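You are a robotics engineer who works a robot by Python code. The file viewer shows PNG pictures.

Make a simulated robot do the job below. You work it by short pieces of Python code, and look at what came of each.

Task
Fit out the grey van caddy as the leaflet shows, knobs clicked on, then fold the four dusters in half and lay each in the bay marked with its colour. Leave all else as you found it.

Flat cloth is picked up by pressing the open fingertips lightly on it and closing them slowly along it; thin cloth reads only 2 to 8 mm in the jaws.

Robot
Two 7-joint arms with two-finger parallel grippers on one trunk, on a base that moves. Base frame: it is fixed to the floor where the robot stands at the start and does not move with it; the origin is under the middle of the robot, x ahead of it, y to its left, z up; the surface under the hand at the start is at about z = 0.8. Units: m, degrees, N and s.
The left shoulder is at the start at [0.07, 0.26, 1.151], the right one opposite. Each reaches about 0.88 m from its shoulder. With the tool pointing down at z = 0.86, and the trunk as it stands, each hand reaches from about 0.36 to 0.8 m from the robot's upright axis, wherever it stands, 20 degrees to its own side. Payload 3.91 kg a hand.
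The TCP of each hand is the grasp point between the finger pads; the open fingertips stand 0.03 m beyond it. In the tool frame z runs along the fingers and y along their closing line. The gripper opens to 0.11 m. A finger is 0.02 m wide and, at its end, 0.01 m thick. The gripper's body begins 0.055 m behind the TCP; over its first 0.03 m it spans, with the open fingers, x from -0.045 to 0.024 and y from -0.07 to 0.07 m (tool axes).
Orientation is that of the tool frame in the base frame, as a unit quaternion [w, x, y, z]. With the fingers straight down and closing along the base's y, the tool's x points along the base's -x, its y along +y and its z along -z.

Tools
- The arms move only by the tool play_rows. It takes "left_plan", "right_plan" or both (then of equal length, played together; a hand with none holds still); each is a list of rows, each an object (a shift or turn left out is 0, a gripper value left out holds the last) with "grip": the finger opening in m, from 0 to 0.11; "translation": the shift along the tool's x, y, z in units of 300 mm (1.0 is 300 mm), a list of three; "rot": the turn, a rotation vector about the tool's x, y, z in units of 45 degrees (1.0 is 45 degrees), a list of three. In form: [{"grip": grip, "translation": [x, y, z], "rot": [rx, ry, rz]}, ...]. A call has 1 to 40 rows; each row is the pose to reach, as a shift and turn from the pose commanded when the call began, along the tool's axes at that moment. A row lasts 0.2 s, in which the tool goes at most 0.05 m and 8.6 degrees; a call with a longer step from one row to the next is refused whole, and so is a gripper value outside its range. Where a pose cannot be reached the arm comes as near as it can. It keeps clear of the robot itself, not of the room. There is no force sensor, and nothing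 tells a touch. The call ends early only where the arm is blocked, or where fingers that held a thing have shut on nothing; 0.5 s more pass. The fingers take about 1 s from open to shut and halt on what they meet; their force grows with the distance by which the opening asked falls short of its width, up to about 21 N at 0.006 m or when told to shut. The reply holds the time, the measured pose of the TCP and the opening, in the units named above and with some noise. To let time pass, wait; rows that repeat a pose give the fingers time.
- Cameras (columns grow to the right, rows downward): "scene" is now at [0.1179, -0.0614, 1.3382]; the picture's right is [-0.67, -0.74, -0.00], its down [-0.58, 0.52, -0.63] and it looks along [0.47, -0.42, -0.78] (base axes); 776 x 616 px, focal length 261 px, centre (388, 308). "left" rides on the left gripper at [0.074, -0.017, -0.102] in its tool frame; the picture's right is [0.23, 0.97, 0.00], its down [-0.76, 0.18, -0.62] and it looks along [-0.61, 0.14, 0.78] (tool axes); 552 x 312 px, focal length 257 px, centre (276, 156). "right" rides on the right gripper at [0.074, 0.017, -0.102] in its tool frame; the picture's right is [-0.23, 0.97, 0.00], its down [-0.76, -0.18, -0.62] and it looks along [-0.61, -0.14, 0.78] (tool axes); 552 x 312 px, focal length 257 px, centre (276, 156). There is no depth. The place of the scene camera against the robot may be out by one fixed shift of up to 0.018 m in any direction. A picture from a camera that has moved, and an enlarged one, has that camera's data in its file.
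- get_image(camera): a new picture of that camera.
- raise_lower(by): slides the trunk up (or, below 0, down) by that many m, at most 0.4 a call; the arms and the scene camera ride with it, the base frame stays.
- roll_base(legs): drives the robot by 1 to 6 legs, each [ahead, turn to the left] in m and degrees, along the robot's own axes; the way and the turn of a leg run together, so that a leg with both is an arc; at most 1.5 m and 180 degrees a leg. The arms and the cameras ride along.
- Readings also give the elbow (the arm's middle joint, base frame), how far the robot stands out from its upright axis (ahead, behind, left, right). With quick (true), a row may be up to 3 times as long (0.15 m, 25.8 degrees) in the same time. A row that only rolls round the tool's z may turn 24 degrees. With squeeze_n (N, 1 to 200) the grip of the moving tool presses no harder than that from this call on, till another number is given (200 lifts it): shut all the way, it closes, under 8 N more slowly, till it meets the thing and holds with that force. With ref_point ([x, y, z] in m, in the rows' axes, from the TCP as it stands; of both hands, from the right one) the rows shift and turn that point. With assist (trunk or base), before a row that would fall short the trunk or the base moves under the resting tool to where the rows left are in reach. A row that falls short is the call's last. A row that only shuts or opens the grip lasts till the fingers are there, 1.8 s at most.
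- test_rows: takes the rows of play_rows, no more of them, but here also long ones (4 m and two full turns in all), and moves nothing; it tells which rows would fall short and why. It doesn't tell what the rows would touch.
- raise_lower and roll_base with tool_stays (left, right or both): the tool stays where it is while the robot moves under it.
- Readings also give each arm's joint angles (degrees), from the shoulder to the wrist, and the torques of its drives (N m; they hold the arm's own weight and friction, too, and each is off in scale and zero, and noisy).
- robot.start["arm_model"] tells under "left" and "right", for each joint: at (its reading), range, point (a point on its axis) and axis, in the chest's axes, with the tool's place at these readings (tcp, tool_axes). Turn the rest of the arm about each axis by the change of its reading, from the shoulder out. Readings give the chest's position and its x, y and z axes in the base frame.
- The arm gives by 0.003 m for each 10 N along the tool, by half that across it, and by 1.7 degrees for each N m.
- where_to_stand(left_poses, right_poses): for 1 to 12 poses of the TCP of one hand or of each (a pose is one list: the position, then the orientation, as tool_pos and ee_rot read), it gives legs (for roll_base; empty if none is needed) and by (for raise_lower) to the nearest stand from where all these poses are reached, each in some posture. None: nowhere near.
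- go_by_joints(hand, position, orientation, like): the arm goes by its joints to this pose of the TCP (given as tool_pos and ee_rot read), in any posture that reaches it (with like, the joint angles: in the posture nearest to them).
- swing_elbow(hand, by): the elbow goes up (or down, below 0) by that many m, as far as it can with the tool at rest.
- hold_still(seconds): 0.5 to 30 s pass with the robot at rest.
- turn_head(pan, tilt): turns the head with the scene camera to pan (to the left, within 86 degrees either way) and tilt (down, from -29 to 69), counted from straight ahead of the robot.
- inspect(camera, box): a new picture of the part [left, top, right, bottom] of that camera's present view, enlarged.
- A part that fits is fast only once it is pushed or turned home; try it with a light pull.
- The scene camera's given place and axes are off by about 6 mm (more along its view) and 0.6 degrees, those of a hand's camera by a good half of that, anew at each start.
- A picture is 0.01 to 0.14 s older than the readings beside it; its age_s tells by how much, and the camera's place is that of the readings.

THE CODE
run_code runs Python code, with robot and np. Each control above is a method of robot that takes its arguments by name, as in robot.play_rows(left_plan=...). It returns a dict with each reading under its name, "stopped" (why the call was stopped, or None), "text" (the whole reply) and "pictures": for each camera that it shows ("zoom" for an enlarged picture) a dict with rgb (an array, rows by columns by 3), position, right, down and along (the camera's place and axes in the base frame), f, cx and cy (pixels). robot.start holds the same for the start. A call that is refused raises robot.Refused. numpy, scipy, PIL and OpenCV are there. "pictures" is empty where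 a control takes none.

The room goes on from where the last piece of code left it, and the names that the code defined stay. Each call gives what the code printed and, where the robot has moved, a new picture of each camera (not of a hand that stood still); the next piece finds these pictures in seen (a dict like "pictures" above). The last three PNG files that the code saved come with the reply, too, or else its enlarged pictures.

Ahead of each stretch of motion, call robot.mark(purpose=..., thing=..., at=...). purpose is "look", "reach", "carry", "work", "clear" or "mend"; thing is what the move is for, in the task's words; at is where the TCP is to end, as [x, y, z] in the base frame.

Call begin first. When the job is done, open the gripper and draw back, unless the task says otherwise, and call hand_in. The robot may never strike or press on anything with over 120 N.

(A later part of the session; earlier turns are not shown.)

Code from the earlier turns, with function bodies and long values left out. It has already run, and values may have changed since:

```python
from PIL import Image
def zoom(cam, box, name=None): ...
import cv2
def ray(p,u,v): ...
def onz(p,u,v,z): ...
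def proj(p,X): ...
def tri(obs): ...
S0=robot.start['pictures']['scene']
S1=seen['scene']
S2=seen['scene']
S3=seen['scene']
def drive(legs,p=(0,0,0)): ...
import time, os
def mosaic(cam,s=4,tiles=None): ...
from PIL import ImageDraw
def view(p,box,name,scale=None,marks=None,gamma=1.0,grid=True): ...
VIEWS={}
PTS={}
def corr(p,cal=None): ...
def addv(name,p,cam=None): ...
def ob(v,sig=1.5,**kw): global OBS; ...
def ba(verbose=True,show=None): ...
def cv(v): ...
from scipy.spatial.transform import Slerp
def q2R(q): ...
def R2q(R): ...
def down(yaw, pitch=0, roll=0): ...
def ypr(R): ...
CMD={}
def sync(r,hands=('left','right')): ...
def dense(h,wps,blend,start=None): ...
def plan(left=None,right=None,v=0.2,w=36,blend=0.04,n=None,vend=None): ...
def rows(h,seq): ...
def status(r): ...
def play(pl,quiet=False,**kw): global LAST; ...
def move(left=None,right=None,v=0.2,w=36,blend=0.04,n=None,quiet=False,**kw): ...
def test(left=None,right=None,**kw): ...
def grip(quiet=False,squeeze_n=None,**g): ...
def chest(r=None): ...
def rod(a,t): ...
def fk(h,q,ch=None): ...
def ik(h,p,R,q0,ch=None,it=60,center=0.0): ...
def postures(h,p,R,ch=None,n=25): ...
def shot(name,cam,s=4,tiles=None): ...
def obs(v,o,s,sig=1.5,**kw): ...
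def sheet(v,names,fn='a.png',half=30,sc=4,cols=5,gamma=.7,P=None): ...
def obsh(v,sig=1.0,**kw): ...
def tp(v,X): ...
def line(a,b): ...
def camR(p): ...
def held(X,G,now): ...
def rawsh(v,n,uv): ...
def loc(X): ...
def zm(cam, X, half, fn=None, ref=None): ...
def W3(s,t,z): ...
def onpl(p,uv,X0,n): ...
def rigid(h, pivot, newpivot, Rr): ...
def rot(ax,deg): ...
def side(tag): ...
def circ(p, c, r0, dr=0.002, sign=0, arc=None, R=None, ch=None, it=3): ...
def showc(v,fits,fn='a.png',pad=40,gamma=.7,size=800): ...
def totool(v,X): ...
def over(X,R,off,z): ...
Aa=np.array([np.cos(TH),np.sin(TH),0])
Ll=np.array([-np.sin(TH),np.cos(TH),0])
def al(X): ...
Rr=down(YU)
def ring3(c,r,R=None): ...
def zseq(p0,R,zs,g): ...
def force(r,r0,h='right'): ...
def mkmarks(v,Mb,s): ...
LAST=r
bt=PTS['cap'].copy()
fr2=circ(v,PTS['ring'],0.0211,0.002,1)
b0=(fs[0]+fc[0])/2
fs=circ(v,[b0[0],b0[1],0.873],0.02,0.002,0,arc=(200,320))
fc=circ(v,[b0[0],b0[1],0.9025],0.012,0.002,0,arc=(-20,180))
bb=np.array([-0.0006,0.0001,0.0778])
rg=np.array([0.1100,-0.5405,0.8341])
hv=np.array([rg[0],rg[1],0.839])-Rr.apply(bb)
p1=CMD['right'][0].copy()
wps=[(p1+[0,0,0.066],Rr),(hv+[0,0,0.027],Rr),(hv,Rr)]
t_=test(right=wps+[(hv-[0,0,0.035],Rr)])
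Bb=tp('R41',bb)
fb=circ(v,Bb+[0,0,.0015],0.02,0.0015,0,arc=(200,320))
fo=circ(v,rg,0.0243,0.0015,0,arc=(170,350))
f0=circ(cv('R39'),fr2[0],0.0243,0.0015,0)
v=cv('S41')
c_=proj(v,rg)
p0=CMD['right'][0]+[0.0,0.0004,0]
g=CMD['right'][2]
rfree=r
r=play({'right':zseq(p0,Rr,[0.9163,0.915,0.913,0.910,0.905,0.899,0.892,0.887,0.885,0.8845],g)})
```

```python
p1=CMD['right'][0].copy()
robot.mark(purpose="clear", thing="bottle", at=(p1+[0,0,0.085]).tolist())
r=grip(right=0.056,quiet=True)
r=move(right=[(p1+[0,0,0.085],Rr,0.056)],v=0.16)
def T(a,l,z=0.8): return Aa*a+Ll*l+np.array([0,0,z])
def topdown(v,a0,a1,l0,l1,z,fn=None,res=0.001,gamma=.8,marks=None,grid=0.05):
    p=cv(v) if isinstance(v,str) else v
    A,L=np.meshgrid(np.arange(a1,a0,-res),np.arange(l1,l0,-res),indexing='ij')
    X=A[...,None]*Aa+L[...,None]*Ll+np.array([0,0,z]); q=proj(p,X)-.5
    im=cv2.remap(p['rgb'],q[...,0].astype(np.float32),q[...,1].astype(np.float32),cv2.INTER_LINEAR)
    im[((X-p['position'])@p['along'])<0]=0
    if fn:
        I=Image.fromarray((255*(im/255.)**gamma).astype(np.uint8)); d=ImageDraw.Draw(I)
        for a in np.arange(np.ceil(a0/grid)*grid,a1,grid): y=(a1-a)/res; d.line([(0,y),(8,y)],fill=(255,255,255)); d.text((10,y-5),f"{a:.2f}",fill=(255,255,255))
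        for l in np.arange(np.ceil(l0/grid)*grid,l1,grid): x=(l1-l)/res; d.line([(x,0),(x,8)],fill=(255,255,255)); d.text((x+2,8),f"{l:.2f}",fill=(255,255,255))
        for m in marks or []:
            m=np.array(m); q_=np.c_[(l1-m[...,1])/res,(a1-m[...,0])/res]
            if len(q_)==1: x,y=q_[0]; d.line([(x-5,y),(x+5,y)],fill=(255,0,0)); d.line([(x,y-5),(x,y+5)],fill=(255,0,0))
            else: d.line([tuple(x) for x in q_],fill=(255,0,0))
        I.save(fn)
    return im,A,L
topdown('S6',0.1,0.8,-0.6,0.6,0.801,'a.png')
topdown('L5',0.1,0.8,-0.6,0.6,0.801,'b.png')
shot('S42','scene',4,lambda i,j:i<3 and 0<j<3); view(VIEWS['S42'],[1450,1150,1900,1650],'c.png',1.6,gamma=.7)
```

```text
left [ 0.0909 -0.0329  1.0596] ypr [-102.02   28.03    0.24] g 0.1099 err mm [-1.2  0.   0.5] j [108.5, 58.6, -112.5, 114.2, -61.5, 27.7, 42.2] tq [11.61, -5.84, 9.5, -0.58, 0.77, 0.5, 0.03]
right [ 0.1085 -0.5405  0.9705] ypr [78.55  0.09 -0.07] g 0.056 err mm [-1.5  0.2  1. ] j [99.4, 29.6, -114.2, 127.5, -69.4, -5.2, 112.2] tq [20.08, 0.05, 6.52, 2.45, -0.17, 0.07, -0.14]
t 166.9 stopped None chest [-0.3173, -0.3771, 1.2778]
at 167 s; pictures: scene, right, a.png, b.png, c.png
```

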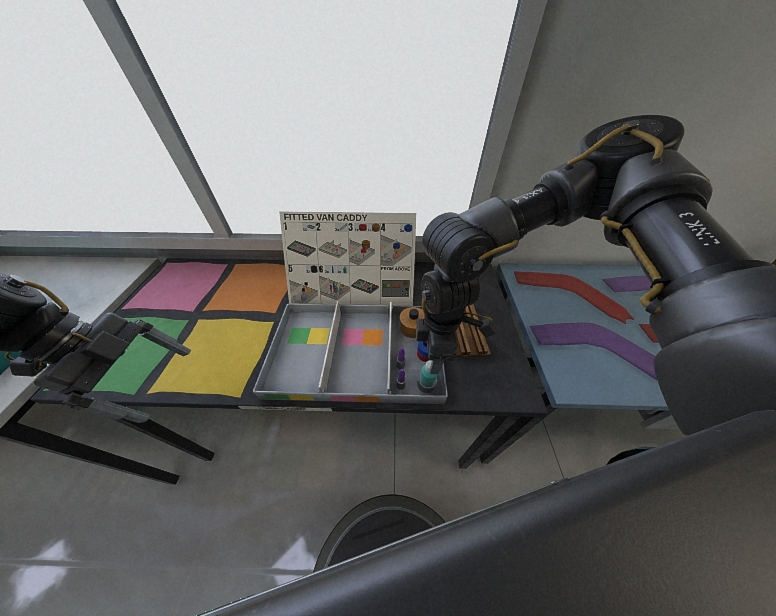

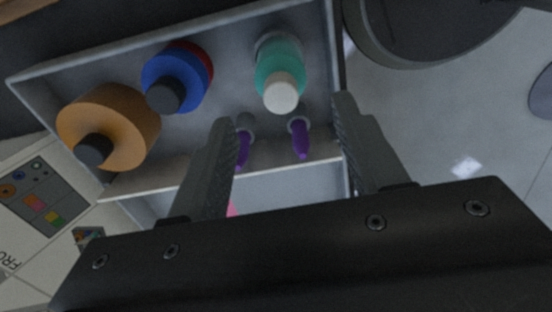

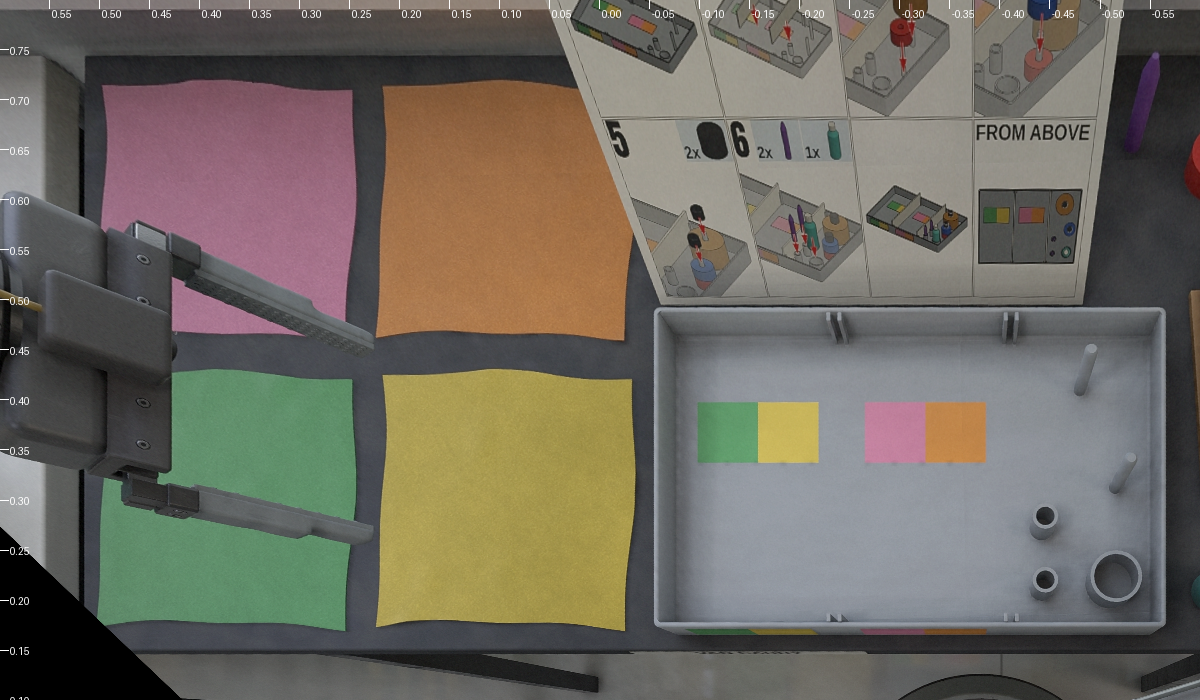

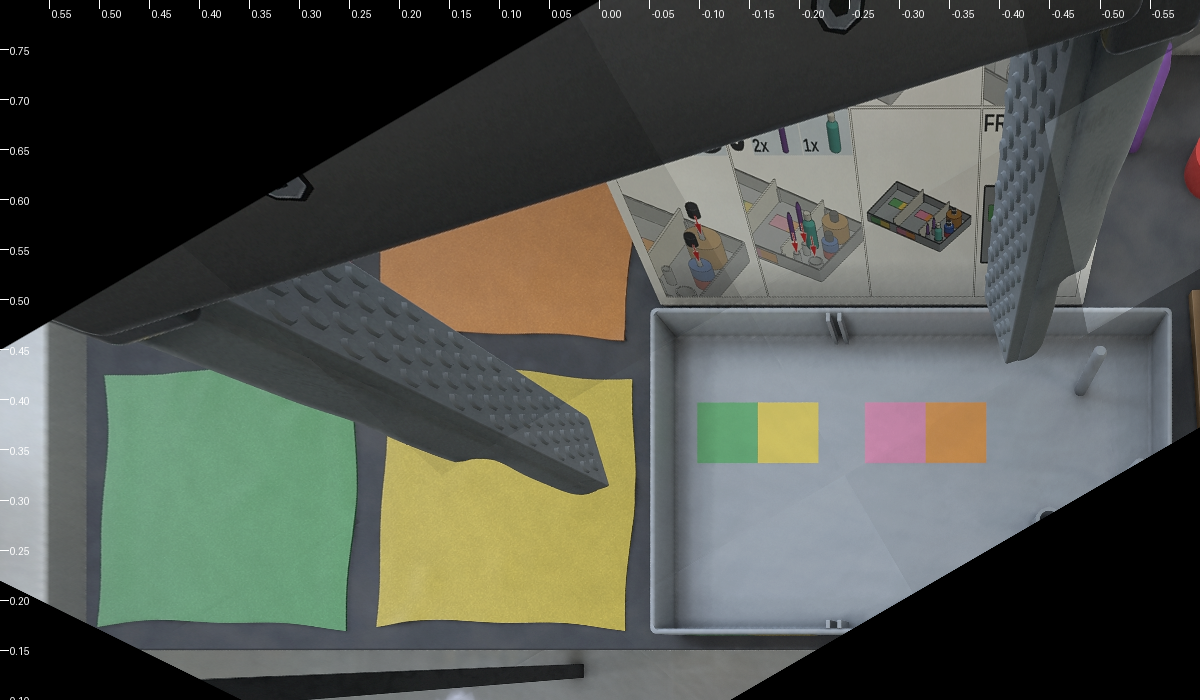

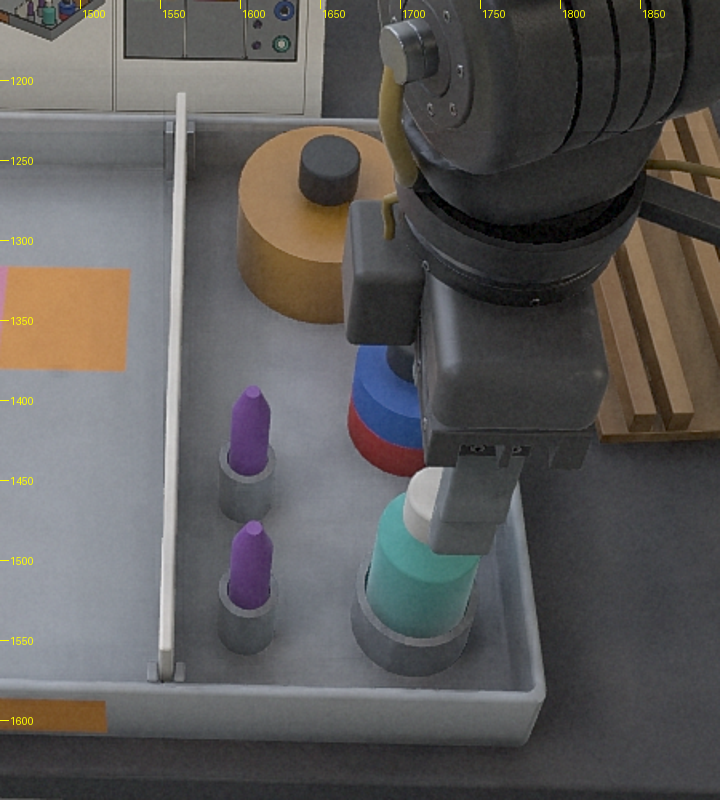

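```python
for P_ in (S1,S3,S0,S2): P_['cam']='scene'
s1,s3=corr(S1),corr(S3)
print('box base',al(onz(s1,221,227,0.8)),al(onz(s1,130,309,0.8)))
X0=onz(s1,221,227,0.8)
for uv in ((541,166),(611,192),(598,226),(510,255)): print('lid',al(onpl(s3,uv,X0,Aa)),al(onpl(s3,uv,X0+0.06*Aa,Aa)))
for uv in ((199,190),(160,105),(130,68),(50,8)): print('lid s1',al(onpl(s1,uv,X0,Aa)),al(onpl(s1,uv,X0,Ll)))
s=seen['scene']; s['cam']='scene'; s=corr(s)
for uv in ((212,458),(176,482),(462,466),(483,461)): print('leg foot',al(onz(s,*uv,0)))
c0=np.array([-0.3176,-0.3816,0])
for z in (0.1,0.2,0.3):
    pts=np.array([onz(s,*uv,z)[:2] for uv in ((316,565),(340,516),(395,495),(440,513))]); A=np.c_[2*pts,np.ones(4)]; q=np.linalg.lstsq(A,(pts**2).sum(1),rcond=None)[0]
    print(z,q[:2]-c0[:2],np.sqrt(q[2]+q[0]**2+q[1]**2))
Image.fromarray(robot.get_image(camera='left')['pictures']['left']['rgb']).resize((1104,624)).save('a.png')
print(LAST['stands out'])
```

```text
box base [0.3797 0.6672 0.8   ] [0.101  0.6723 0.8   ]
lid [0.3797 1.0357 1.2529] [0.4397 1.1973 1.2356]
lid [0.3797 0.6725 1.2507] [0.4397 0.7705 1.2331]
lid [0.3797 0.6656 1.1905] [0.4397 0.7625 1.1623]
lid [0.3797 1.0831 0.9509] [0.4397 1.2531 0.8808]
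lid s1 [0.3797 0.6416 0.922 ] [0.3912 0.6672 0.9054]
lid s1 [0.3797 0.5724 1.0995] [0.4278 0.6672 1.062 ]
lid s1 [0.3797 0.5861 1.143 ] [0.4198 0.6672 1.1182]
lid s1 [0.3797 0.6813 1.192 ] [0.3738 0.6672 1.1946]
leg foot [0.1907 0.4678 0.    ]
leg foot [0.0873 0.5892 0.    ]
leg foot [ 0.189  -0.7654  0.    ]
leg foot [ 0.2133 -0.8721  0.    ]
0.1 [-0.0004  0.0031] 0.29814401732628026
0.2 [0.0096 0.0025] 0.27615607159434413
0.3 [0.0197 0.0018] 0.25416812586240967
[0.52, 0.28, 0.65, 0.5]
at 167 s; pictures: a.png
```

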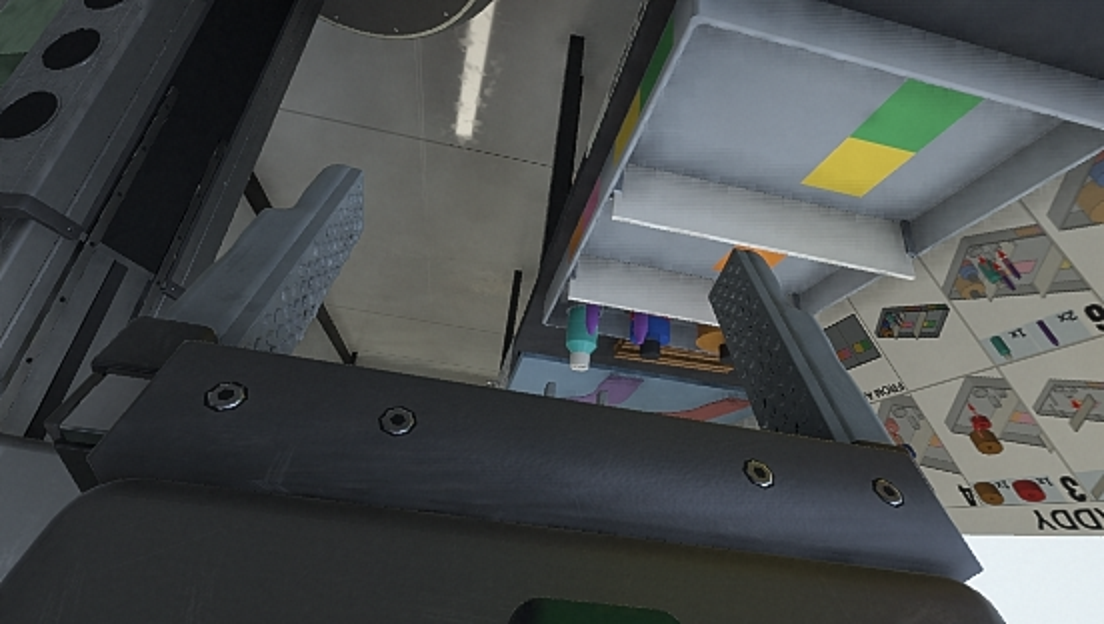

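```python
def base():
    c,R=chest(); h=np.degrees(np.arctan2(R[1,0],R[0,0])); return np.array([c[0],c[1],0]),h
def RF(x,y,z):
    c,h=base(); return c+rot([0,0,1],h).apply([x,y,z])
c_,h_=base(); print(al(c_),h_+11.46)
wl=[(RF(0.42,0.105,1.0),down(h_-90),0.06)]; wr=[(RF(0.42,-0.105,1.0),down(h_+90),0.06)]
t_=test(left=wl,right=wr); assert 'every row' in t_['text']
legs=[[0.12,72.8],[0.395,0],[0.08,-90]]; print(drive(legs,(c_@Aa,c_@Ll,h_+11.46))[-1])
robot.mark(purpose="reach", thing="yellow duster", at=T(0.30,-0.011,0.83).tolist())
r=move(left=wl,right=wr,v=0.2)
r=robot.roll_base(legs=legs); LAST=r; sync(r); status(r); c_,h_=base(); print(al(c_),h_+11.46,r['robot x, y, heading'])
```

```text
[-0.2361 -0.4326  0.    ] 17.08963851247724
8 rows: every row is in reach
[-0.1175  0.1033 -0.1104]
left [ 0.0888 -0.2327  1.0008] ypr [-84.49  -0.08   0.08] g 0.0592 err mm [-1.6 -1.3  0.8] j [103.3, 13.9, -110.3, 120.7, -69.0, 2.5, 104.9] tq [14.45, 0.74, 8.45, -0.19, -0.11, 0.22, -0.01]
right [ 0.1102 -0.4411  1.0004] ypr [95.43  0.24 -0.09] g 0.0592 err mm [-0.8 -0.7  0.4] j [101.8, 14.8, -108.2, 120.6, -71.0, 2.0, 104.6] tq [20.05, 1.51, 6.8, 1.6, -0.07, -0.01, -0.17]
t 169.3 stopped None chest [-0.3172, -0.3778, 1.2748]
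left [0.3285 0.1456 1.0005] ypr [-101.28   -0.02    0.16] g 0.0592 err mm [0. 0. 0.] j [103.2, 14.1, -110.2, 120.8, -69.1, 2.4, 104.7] tq [13.84, 0.32, 8.52, -0.11, -0.04, 0.19, 0.02]
right [ 0.2879 -0.0604  1.001 ] ypr [78.55 -0.18  0.15] g 0.0592 err mm [0. 0. 0.] j [101.8, 14.5, -108.2, 120.4, -71.4, 2.4, 104.8] tq [20.82, 0.98, 7.12, 1.39, -0.22, 0.06, -0.12]
t 178.9 stopped None chest [-0.1024, 0.1242, 1.2748]
[-0.125   0.1014  0.    ] 0.22085988923583066 [-0.1048, 0.125, -11.1]
at 179 s; pictures: scene, right, left
```

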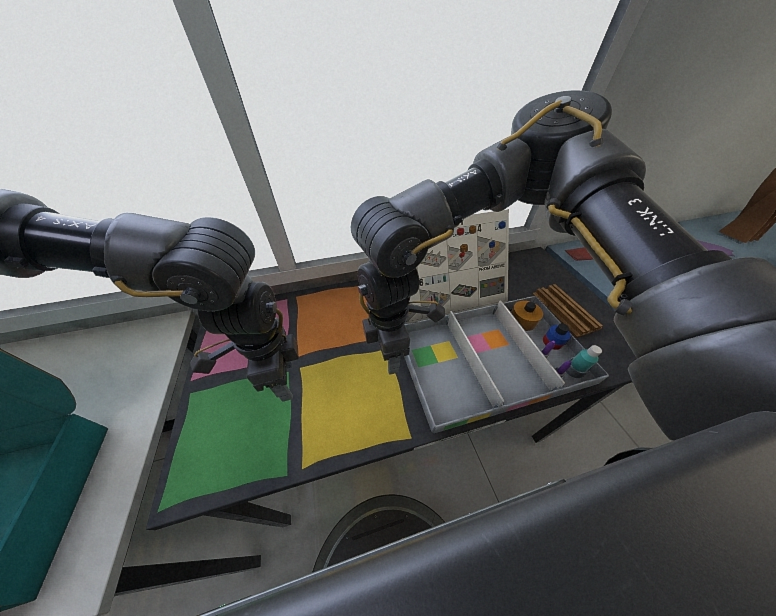

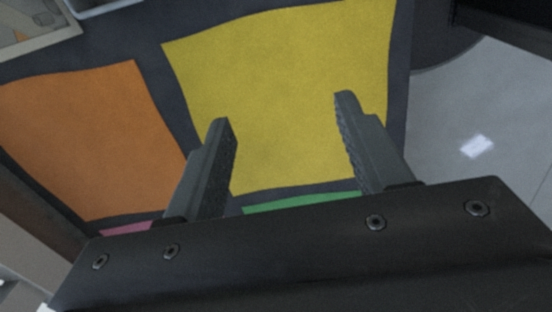

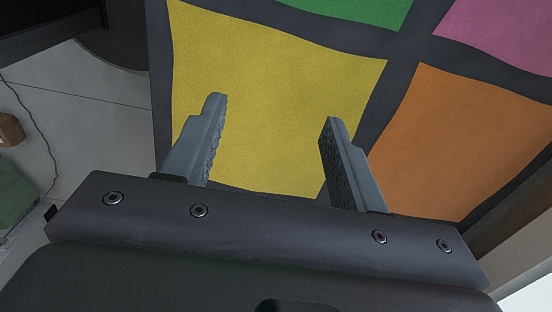

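```python
shot('R43','right',4); shot('L43','left',4); shot('S43','scene',4,lambda i,j:i<3 and 0<j<4)
mk=[[(0.3,-0.011)],[(0.3,0.199)]]
A_=[]
for v in ('R43','L43','S43'):
    topdown(v,0.14,0.5,-0.08,0.28,0.801,'t.png',res=0.0008,marks=mk); A_.append(np.array(Image.open('t.png')))
os.remove('t.png'); Image.fromarray(np.hstack(A_)).save('a.png')
view(VIEWS['L43'],[1400,150,1800,450],'b.png',2.5)
```

```text
at 179 s; pictures: a.png, b.png
```

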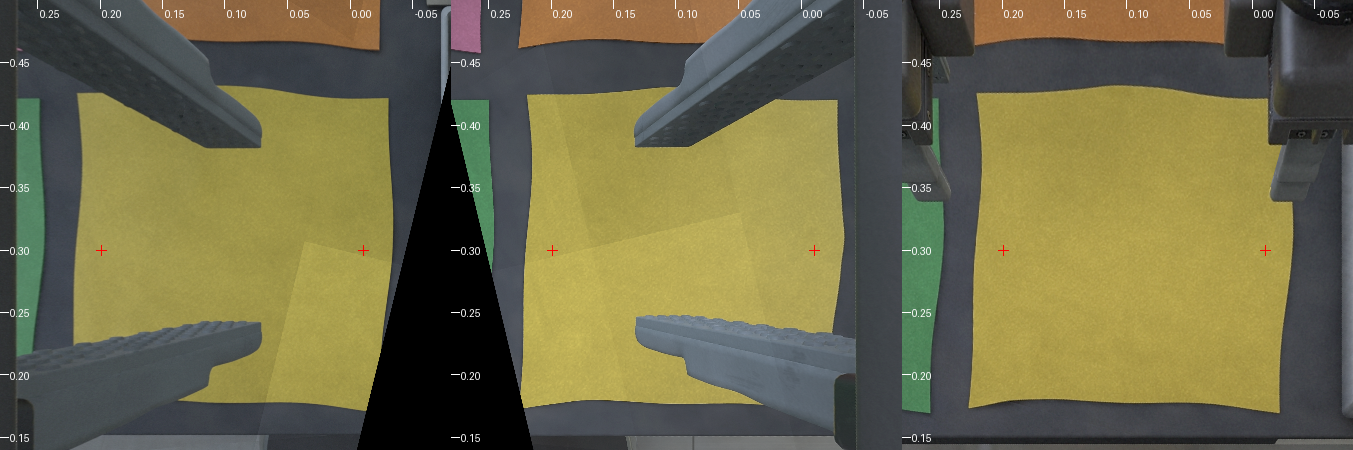

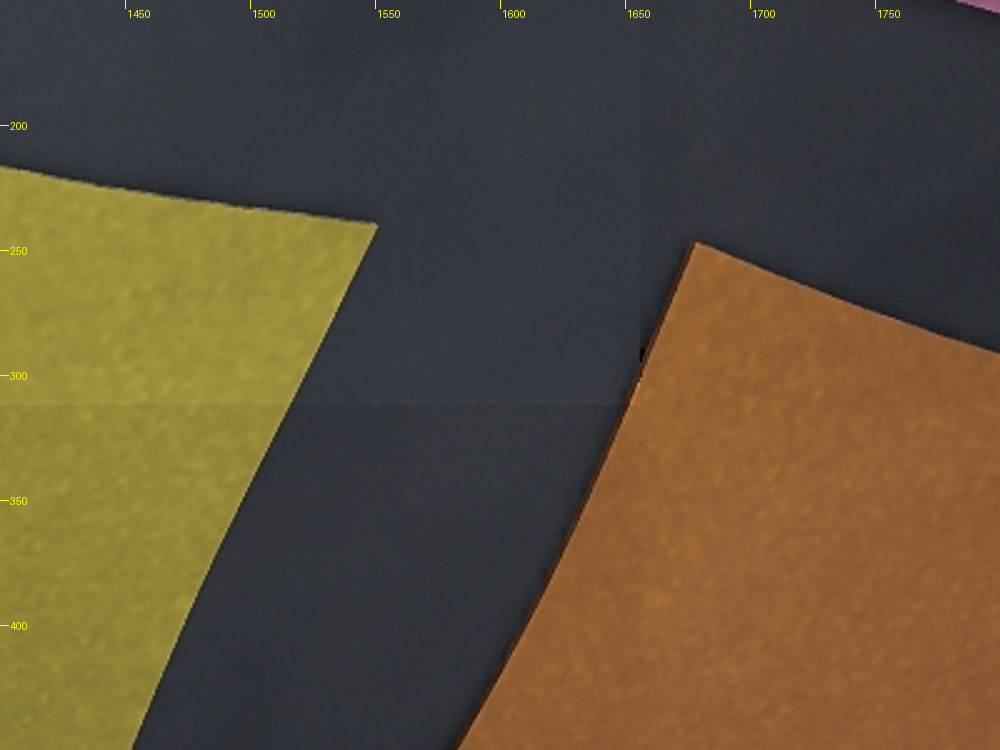

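```python
def TY(phi,pitch=0,roll=0): return down(phi-11.46,pitch,roll)
pl_=T(0.301,0.198,0.829); pr_=T(0.297,-0.012,0.829); RL=TY(-91); RR=TY(89)
up=lambda z:np.array([0,0,z])
rfree=move(left=[(pl_+up(.06),RL),(pl_+up(.012),RL)],right=[(pr_+up(.06),RR),(pr_+up(.012),RR)],v=0.16,quiet=True)
r=move(left=[(pl_,RL)],right=[(pr_,RR)],v=0.025); print(force(r,rfree,'left'),force(r,rfree,'right'))
```

```text
left [0.3342 0.1335 0.8313] ypr [-102.34   -0.02    0.16] g 0.0588 err mm [-0.1 -0.7  2.3] j [83.3, 9.5, -120.4, 102.1, -60.3, -12.9, 89.9] tq [12.41, -1.48, 6.88, 2.51, 0.13, 0.68, 0.01]
right [ 0.2887 -0.071   0.8322] ypr [77.5  -0.16 -0.02] g 0.0592 err mm [ 0.  -0.2  3.2] j [83.3, 12.4, -120.5, 104.8, -60.6, -14.1, 91.7] tq [18.26, -0.26, 5.36, 2.24, 0.19, -0.14, -0.17]
t 182.1 stopped None chest [-0.1036, 0.1238, 1.2754]
[2.2 0.4 4.6] [-1.4 -1.9  9.2]
at 182 s; pictures: scene, right, left
```

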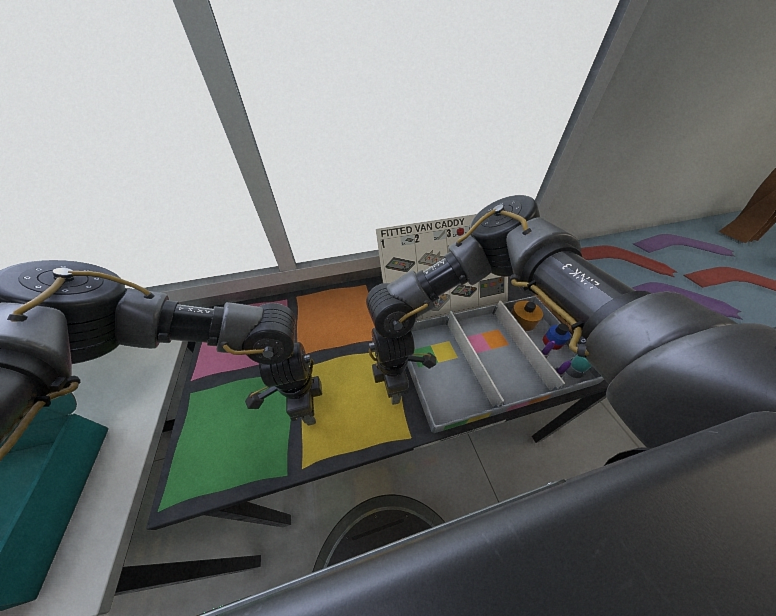

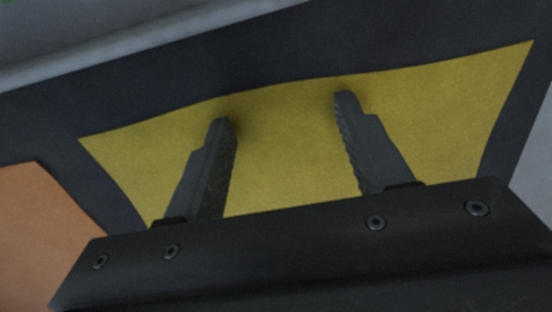

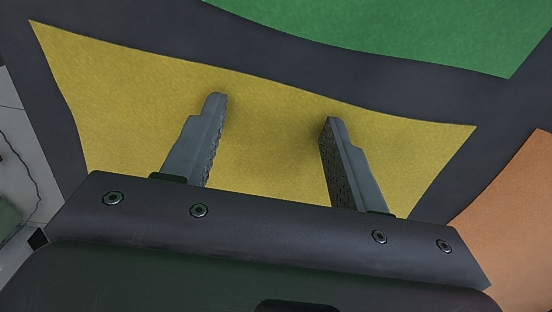

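```python
robot.mark(purpose="work", thing="yellow duster", at=pr_.tolist())
gs=[0.054,0.048,0.042,0.036,0.030,0.024,0.018,0.012,0.0]
r=play({'left':[(pl_,RL,g) for g in gs],'right':[(pr_+up(0.0005),RR,g) for g in gs]},squeeze_n=200)
zm('scene',T(0.3,0.095),90,'a.png'); 
```

```text
STOPPED clock: 184.4
left_tool_pos: [0.3338, 0.1334, 0.8316]
left_ee_rot: [0.0, 0.78, 0.626, 0.0]
left_grip_width: 0.028
left_joint angles: [83.3, 9.5, -120.2, 102.4, -60.5, -12.8, 90.0]
left_joint torques: [14.34, -0.72, 8.22, 1.19, 0.06, 0.05, -0.02]
left_elbow: [0.39, 0.3279, 1.216]
right_tool_pos: [0.2898, -0.0708, 0.8327]
right_ee_rot: [0.001, -0.627, 0.779, -0.001]
right_grip_width: 0.0304
right_joint angles: [83.4, 12.6, -120.3, 105.1, -60.6, -14.3, 91.6]
right_joint torques: [20.45, 0.98, 6.16, 2.96, -0.04, -0.09, -0.22]
right_elbow: [0.268, -0.273, 1.216]
left joints allow a turn about the tool's z of: [270.0, -90.0]
right joints allow a turn about the tool's z of: [80.0, -270.0]
trunk travel left (down, up): [-0.785, 0.155]
robot x, y, heading: [-0.1048, 0.125, -11.1]
stands out: [0.51, 0.28, 0.36, 0.38]
chest position: [-0.1024, 0.1237, 1.2748]
chest axes: [[0.9809, -0.1945, -0.0001], [0.1945, 0.9809, 0.0], [0.0001, 0.0, 1.0]]
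head pan, tilt: [-15.1, 48.1]
stopped in row 5 (right hand): the held thing left the tool; the commanded pose is now the measured one
left [0.3338 0.1334 0.8316] ypr [-102.5   -0.     0. ] g 0.028 err mm [-0.5 -0.8  2.6] j [83.3, 9.5, -120.2, 102.4, -60.5, -12.8, 90.0] tq [14.34, -0.72, 8.22, 1.19, 0.06, 0.05, -0.02]
right [ 0.2898 -0.0708  0.8327] ypr [77.66  0.02 -0.16] g 0.0304 err mm [ 1.1 -0.   3.2] j [83.4, 12.6, -120.3, 105.1, -60.6, -14.3, 91.6] tq [20.45, 0.98, 6.16, 2.96, -0.04, -0.09, -0.22]
t 184.4 stopped stopped in row 5 (right hand): the held thing left the tool; the commanded pose is now the measured one chest [-0.1024, 0.1237, 1.2748]
Traceback (most recent call last):
  File "code89", line 4, in <module>
    r=play({'left':[(pl_,RL,g) for g in gs],'right':[(pr_+up(0.0005),RR,g) for g in gs]},squeeze_n=200)
  File "code17", line 63, in play
    print('STOPPED',r['text']); status(r); sync(r,pl.keys()); raise RuntimeError('stopped')
                                                              ^^^^^^^^^^^^^^^^^^^^^^^^^^^^^
RuntimeError: stopped
at 184 s; pictures: scene, right, left
```

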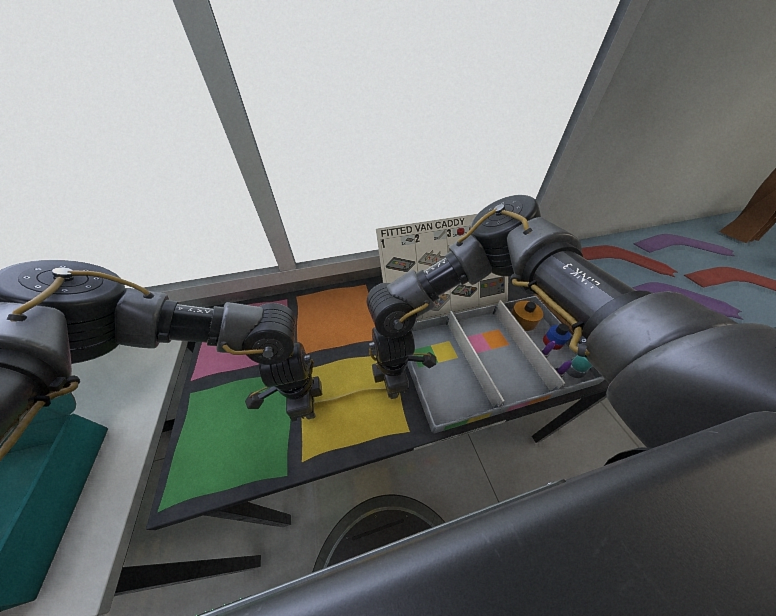

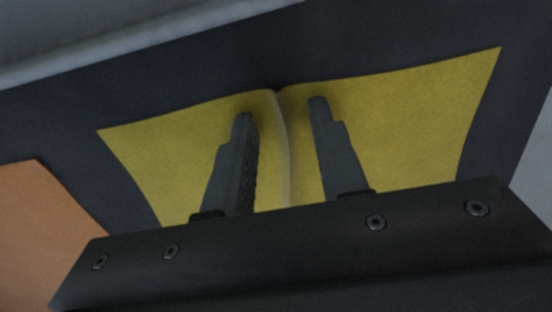

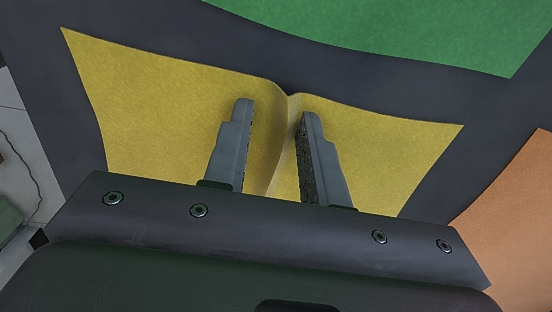

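```python
CMD['left'][2]=0.028; CMD['right'][2]=0.030
pl2=CMD['left'][0]-up(0.0015); pr2=CMD['right'][0]-up(0.0018)
gs=[0.024,0.012,0.0]
r=play({'left':[(pl2,CMD['left'][1],g) for g in gs],'right':[(pr2,CMD['right'][1],g) for g in gs]})
zm('scene',T(0.3,0.095),90,'a.png'); 
```

```text
left [0.334  0.1331 0.8312] ypr [-102.5    -0.11    0.23] g 0.0053 err mm [ 0.2 -0.3  1.1] j [83.2, 9.3, -120.3, 102.2, -60.6, -13.1, 90.0] tq [12.91, -1.32, 6.99, 2.36, 0.01, 0.55, 0.07]
right [ 0.2893 -0.0704  0.8322] ypr [77.66  0.02 -0.16] g 0.0035 err mm [-0.5  0.4  1.3] j [83.2, 12.5, -120.3, 104.9, -60.6, -14.4, 91.5] tq [18.97, 0.56, 5.84, 2.4, 0.02, -0.14, -0.17]
t 190.4 stopped None chest [-0.1032, 0.1238, 1.2751]
at 190 s; pictures: scene, right, left, a.png
```

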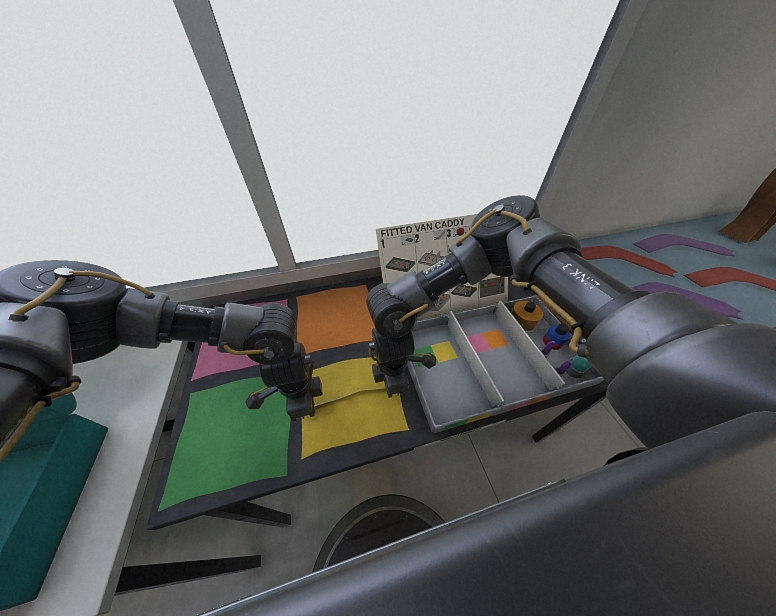

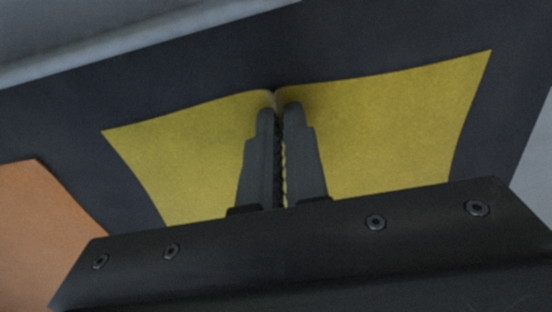

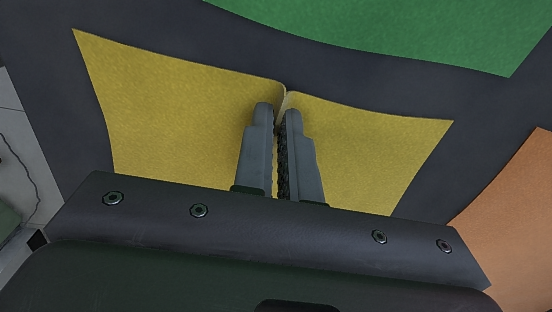

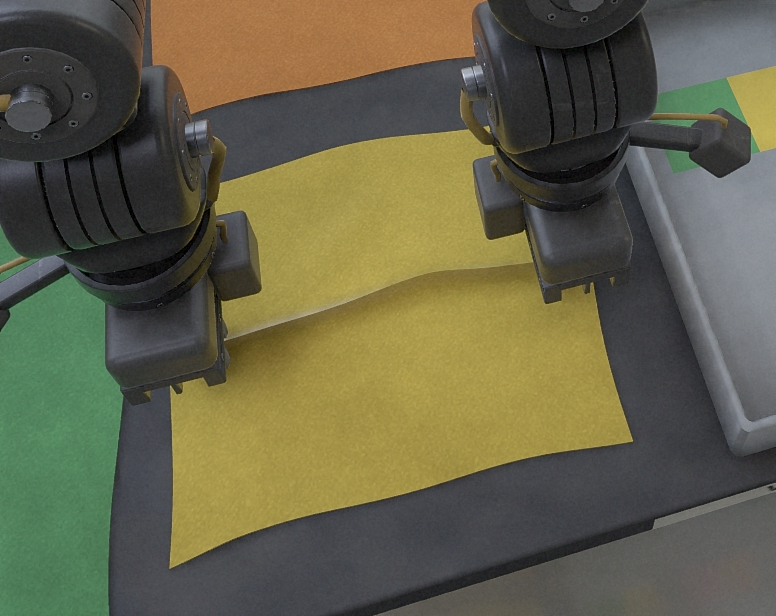

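```python
def snap(cam):
    p=robot.get_image(camera=cam)['pictures'][cam]; p['cam']=cam; return corr(p)
for cam,uvs in (('left',((72,29),(454,121))),('right',((101,130),(492,50)))):
    p=snap(cam); print(cam,al(CMD[cam][0]),[al(onz(p,*uv,0.801)) for uv in uvs])
pl3=CMD['left'][0].copy(); pr3=CMD['right'][0].copy(); pl3[2]=pr3[2]=0.965
r=move(left=[(pl3,RL)],right=[(pr3,RR)],v=0.09)
zm('scene',T(0.3,0.095,0.88),100,'a.png'); 
```

```text
left [0.3006 0.1971 0.8301] [array([0.1925, 0.2257, 0.801 ]), array([0.4074, 0.2189, 0.801 ])]
right [ 0.2981 -0.0118  0.8309] [array([ 0.404 , -0.0315,  0.801 ]), array([ 0.1899, -0.0239,  0.801 ])]
left [0.3337 0.1334 0.9642] ypr [-102.5    -0.09    0.07] g 0.0024 err mm [-0.1  0.  -0.8] j [98.3, 12.0, -111.7, 116.0, -68.7, -1.3, 100.9] tq [14.67, -0.18, 8.8, 0.5, -0.3, 0.27, 0.1]
right [ 0.2896 -0.0709  0.9643] ypr [77.66  0.02 -0.16] g 0.0024 err mm [-0.2 -0.1 -0.7] j [98.5, 15.1, -112.3, 118.7, -68.5, -2.3, 102.6] tq [20.12, 0.93, 6.64, 1.35, -0.11, 0.04, -0.21]
t 192.9 stopped None chest [-0.1023, 0.1235, 1.2742]
at 194 s; pictures: scene, right, left, a.png
```

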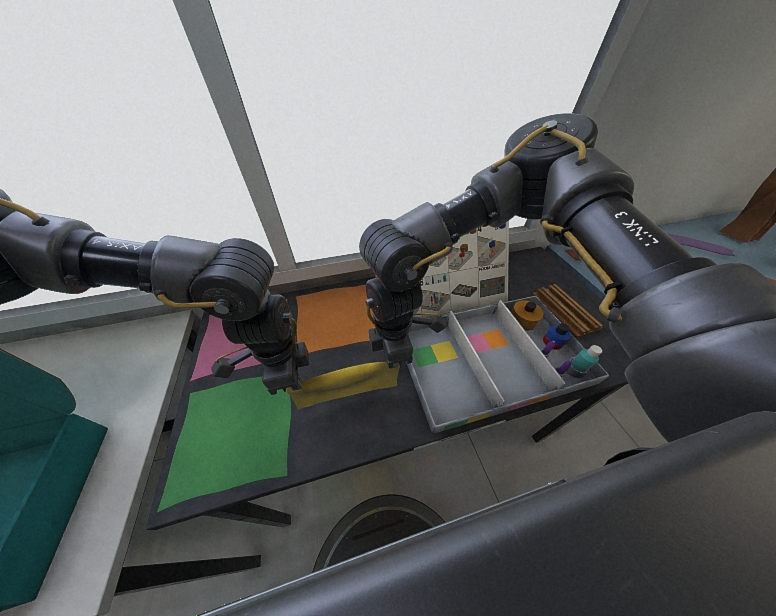

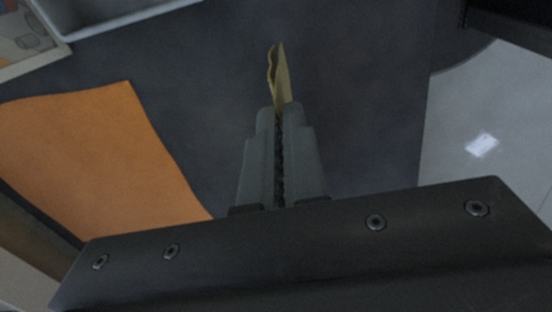

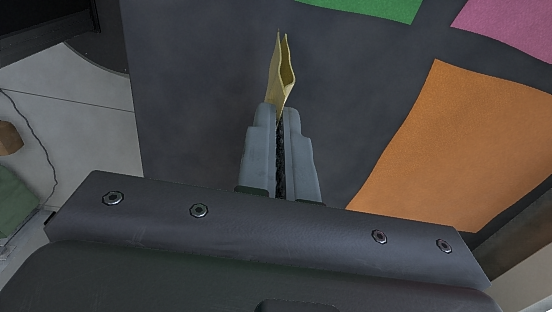

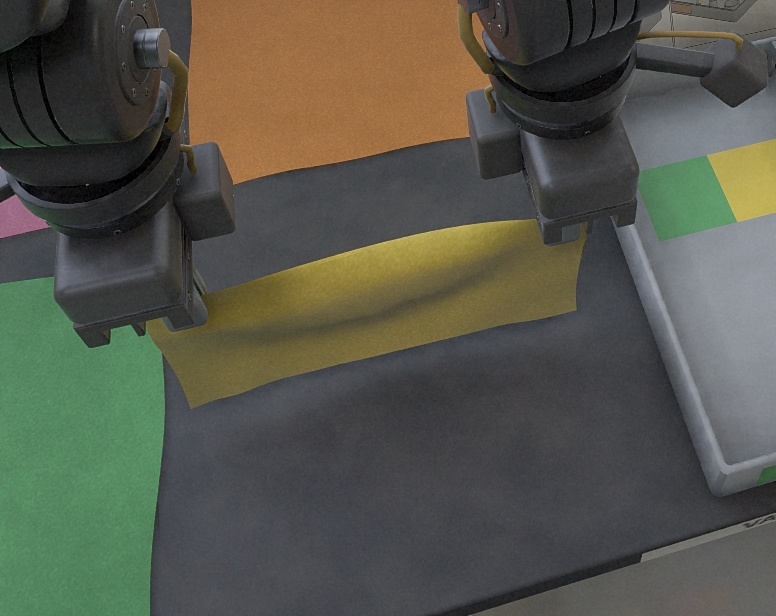

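```python
def pairstate():
    pl,pr=CMD['left'][0],CMD['right'][0]; d=pl-pr
    return (pl+pr)/2, np.degrees(np.arctan2(d[1],d[0]))-90
def pairplan(wps,v=0.15,w=30,blend=0.03,n=None,spread=0.0):
    # wps: (centre, heading of the pair, tilt about the fold line); the two hands move as one body
    c0,h0=pairstate(); R0_=rot([0,0,1],h0)*rot([0,1,0],PAIR['tilt'])
    CMD['pair']=[c0,R0_,0.0]
    W=[(np.array(x[0],float),rot([0,0,1],x[1])*rot([0,1,0],x[2] if len(x)>2 else 0),0.0) for x in wps]
    t,X,R,G=dense('pair',W,blend); del CMD['pair']
    ds=np.linalg.norm(np.diff(X,axis=0),axis=1); da=np.degrees((R[:-1].inv()*R[1:]).magnitude())
    s=np.r_[0,np.cumsum(np.maximum((ds+0.5*np.radians(da)*0.105)/v,da/w)+1e-9)]; tot=s[-1]
    ramp=min(0.6,max(tot,0.2)); N=n or int(np.ceil((tot+ramp)/0.2))
    tt=(np.arange(N*20)+.5)/(N*20)*(N*0.2); ramp=min(ramp,N*0.1)
    sp=np.minimum(1,np.minimum(tt/ramp,(N*0.2-tt)/ramp)); uu=(np.cumsum(sp)/sp.sum())[19::20]
    ti=np.interp(uu*tot,s,t); ti[-1]=t[-1]; Xi=np.stack([np.interp(ti,t,X[:,k]) for k in range(3)],1); Ri=Slerp(t,R)(np.clip(ti,0,t[-1]))
    out={}
    for h in ('left','right'):
        o=R0_.inv().apply(CMD[h][0]-c0); Rl=R0_.inv()*CMD[h][1]; sg=1 if h=='left' else -1
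        out[h]=[(Xi[i]+Ri[i].apply(o+[0,sg*spread/2*uu[i],0]),Ri[i]*Rl,CMD[h][2]) for i in range(N)]
    return out
PAIR={'tilt':0.0}
def tplan(pl):
    r=robot.test_rows(**{h+'_plan':rows(h,s) for h,s in pl.items()}); print(len(pl['left']),'rows:',r['text'][:600]); return 'every row' in r['text']
def preturn(X,hd,dturn):
    # where the pair must be now, to be at X, hd after the base has turned by dturn
    c,h=base(); return c+rot([0,0,1],-dturn).apply(np.array(X)-c), hd-dturn
def margins(centres,hd,dturn,sep=0.209):
    c,R=chest(); b,_=base(); ch=(c,rot([0,0,1],dturn).as_matrix()@R); o=[]
    for X in centres:
        for h,sg in (('left',1),('right',-1)):
            p=np.array(X)+rot([0,0,1],hd).apply([0,sg*sep/2,0]); q,e,mg,el=ik(h,p,down(hd-sg*90),LAST[h+'_joint angles'],ch,center=4); o.append((h[0],round(mg),round(e*1000),int(q[6])))
    return o
HB=-11.46-90
print(margins([T(0.315,-0.09,0.99),T(0.315,-0.203,0.843)],HB,-32))
X1,h1=preturn(T(0.315,-0.075,0.995),HB,-32); print(al(X1),h1+11.46)
c0,h0=pairstate()
pl=pairplan([(X1,h1)]); assert tplan(pl)
robot.mark(purpose="carry", thing="yellow duster", at=T(0.21,-0.203,0.843).tolist())
r=play(pl)
r=robot.roll_base(legs=[[0,-32]]); LAST=r; sync(r); status(r); print(al(CMD['left'][0]),al(CMD['right'][0]),pairstate()[1]+11.46)
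```

```text
[('l', 23, 0, 18), ('r', 0, 5, 172), ('l', 8, 0, 0), ('r', 21, 0, 147)]
[0.3413 0.1848 0.995 ] -58.00000000000001
13 rows: every row is in reach
left [0.4687 0.1508 0.994 ] ypr [-159.72    0.23   -0.04] g 0.0024 err mm [-0.3  0.9 -1. ] j [104.5, 13.3, -120.9, 90.6, -62.3, 14.0, 18.4] tq [16.63, 0.09, 8.34, -2.02, -0.12, 0.0, 0.07]
right [0.2736 0.0767 0.9941] ypr [20.39 -0.23  0.04] g 0.0024 err mm [ 0.2  0.1 -0.9] j [91.9, -5.0, -95.9, 109.0, -83.5, 0.0, 172.2] tq [19.2, 0.7, 7.55, 2.27, 0.0, 0.07, -0.12]
t 197.1 stopped None chest [-0.1027, 0.1241, 1.2781]
left [ 0.3986 -0.1522  0.9944] ypr [168.52  -0.09  -0.24] g 0.0024 err mm [0. 0. 0.] j [104.6, 13.0, -120.9, 90.6, -62.5, 13.9, 18.2] tq [16.35, -0.19, 8.05, -1.99, -0.23, -0.02, 0.06]
right [ 0.1942 -0.1132  0.994 ] ypr [-11.02  -0.24   0.09] g 0.0024 err mm [0. 0. 0.] j [92.0, -5.0, -96.0, 108.9, -83.5, 0.1, 172.2] tq [19.03, 0.99, 7.65, 2.03, -0.05, 0.14, -0.15]
t 199.8 stopped None chest [-0.1027, 0.123, 1.2779]
[ 0.4209 -0.07    0.9944] [ 0.2128 -0.0724  0.994 ] -89.34232998892531
at 200 s; pictures: scene, right, left
```

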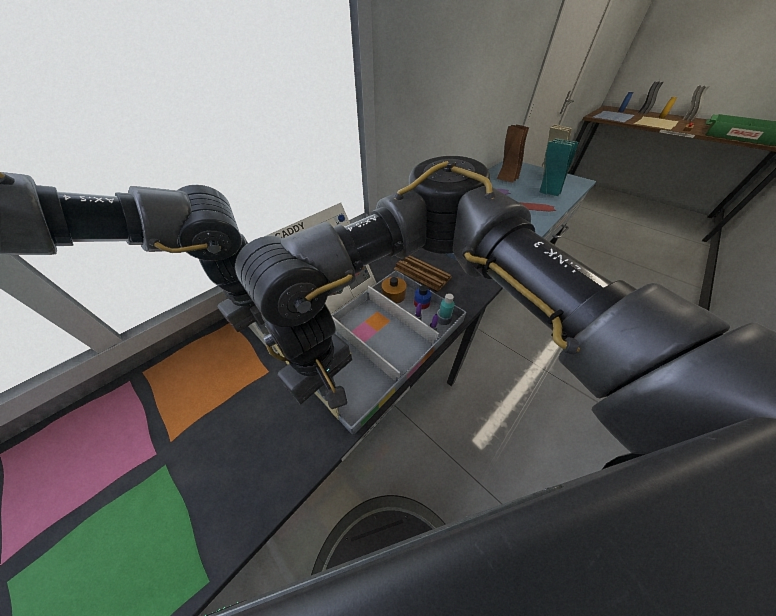

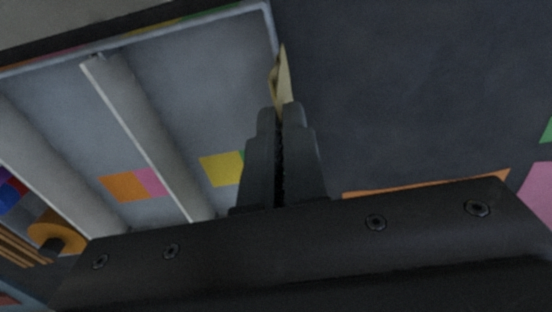

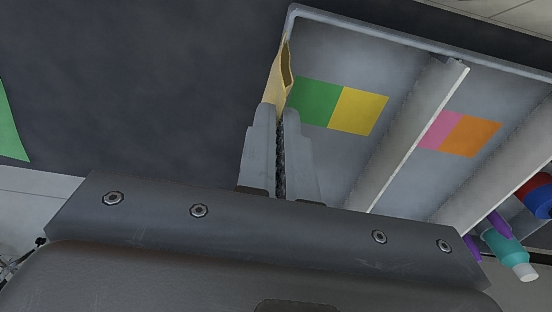

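```python
AC=0.3155
full=[(T(AC,-0.091,0.983),HB),(T(AC,-0.094,0.950),HB),(T(AC,-0.118,0.931),HB),(T(AC,-0.150,0.900),HB),(T(AC,-0.203,0.845),HB)]
assert tplan(pairplan(full,v=0.08,blend=0.012))
r=play(pairplan(full[:4],v=0.08,blend=0.012))
zm('scene',T(0.3,-0.13,0.83),70,'a.png'); zm('left',T(0.42,-0.12,0.83),110,'b.png'); zm('right',T(0.2,-0.12,0.83),110,'c.png');
```

```text
16 rows: every row is in reach
left [ 0.3815 -0.2301  0.9003] ypr [167.95   0.02  -0.23] g 0.0024 err mm [0.1 0.3 0.1] j [92.3, -1.8, -125.6, 64.6, -58.0, 16.7, 11.1] tq [17.78, 0.67, 7.11, -2.28, -0.23, 0.05, 0.06]
right [ 0.1782 -0.1883  0.8999] ypr [-11.36  -0.23  -0.02] g 0.0024 err mm [0.8 0.7 0.1] j [89.1, 3.0, -113.4, 105.4, -67.6, -6.8, 160.0] tq [20.51, 0.18, 7.06, 2.46, -0.22, 0.19, -0.09]
t 204.5 stopped None chest [-0.1023, 0.1234, 1.2773]
at 205 s; pictures: scene, right, left, a.png, b.png, c.png
```

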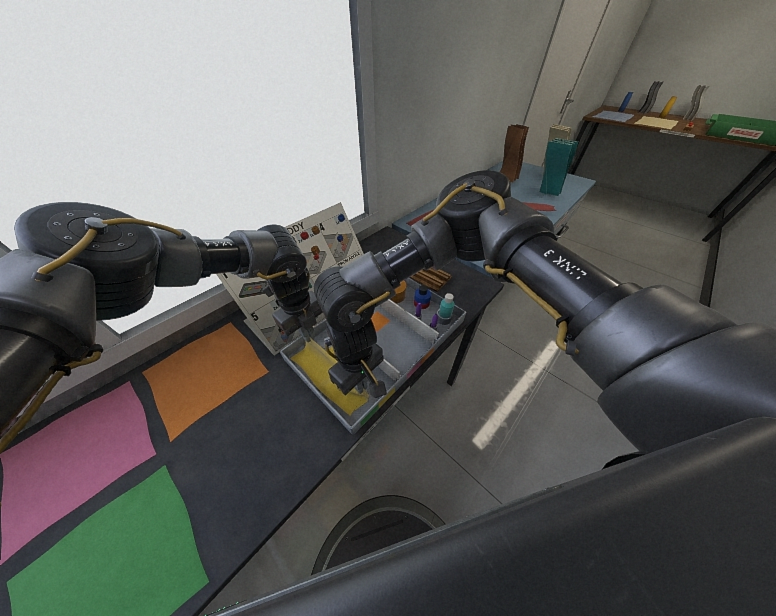

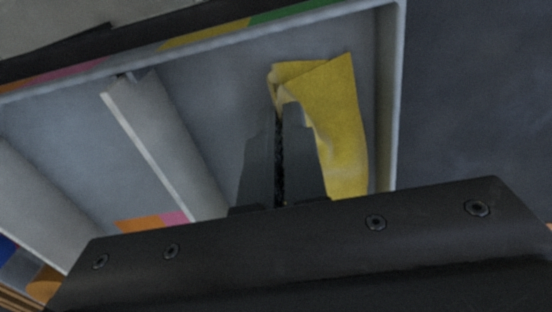

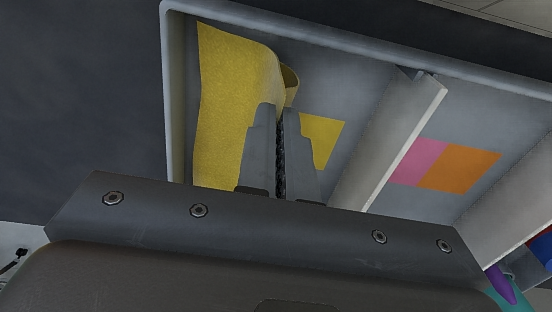

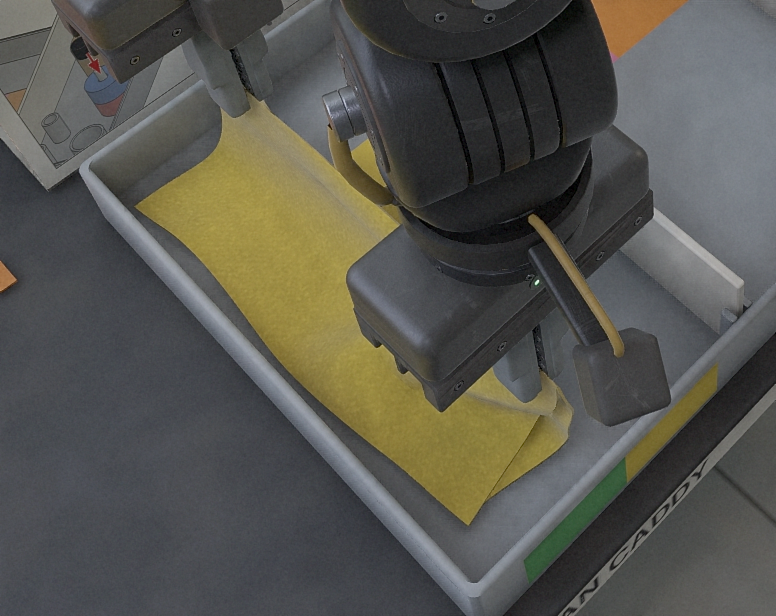

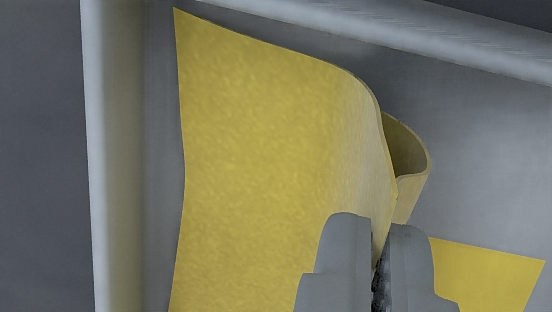

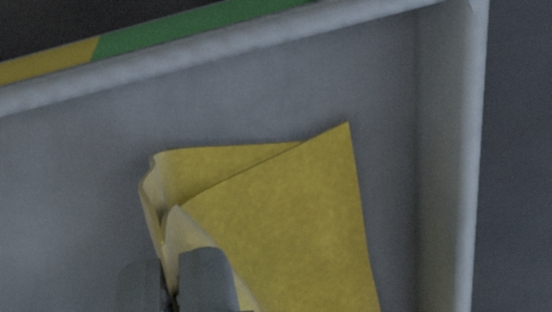

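```python
print(al(onz(snap('right'),350,52,0.809)),al(onz(snap('left'),197,21,0.809)))
r=play(pairplan([(T(AC,-0.183,0.878),HB),(T(AC,-0.204,0.846),HB)],v=0.06,blend=0.012))
zm('scene',T(0.3,-0.15,0.82),70,'a.png'); zm('left',T(0.42,-0.17,0.81),150,'b.png'); zm('right',T(0.2,-0.17,0.81),150,'c.png');
```

```text
[ 0.2034 -0.0971  0.809 ] [ 0.4468 -0.0855  0.809 ]
left [ 0.3708 -0.2844  0.8476] ypr [167.95  -0.     0.  ] g 0.0024 err mm [ 0.2 -1.1  1.4] j [79.9, -17.7, -133.5, 28.0, -59.2, 29.1, -1.7] tq [16.01, -1.1, 3.11, -3.76, -0.67, -0.05, 0.03]
right [ 0.1669 -0.2421  0.8457] ypr [-11.48  -0.23  -0.02] g 0.0024 err mm [ 0.2 -0.2 -0.1] j [84.0, 8.9, -117.8, 98.9, -62.6, -10.0, 147.8] tq [20.74, 0.62, 6.87, 3.19, -0.03, 0.4, -0.16]
t 207.3 stopped None chest [-0.1024, 0.1233, 1.2771]
at 207 s; pictures: scene, right, left, a.png, b.png, c.png
```

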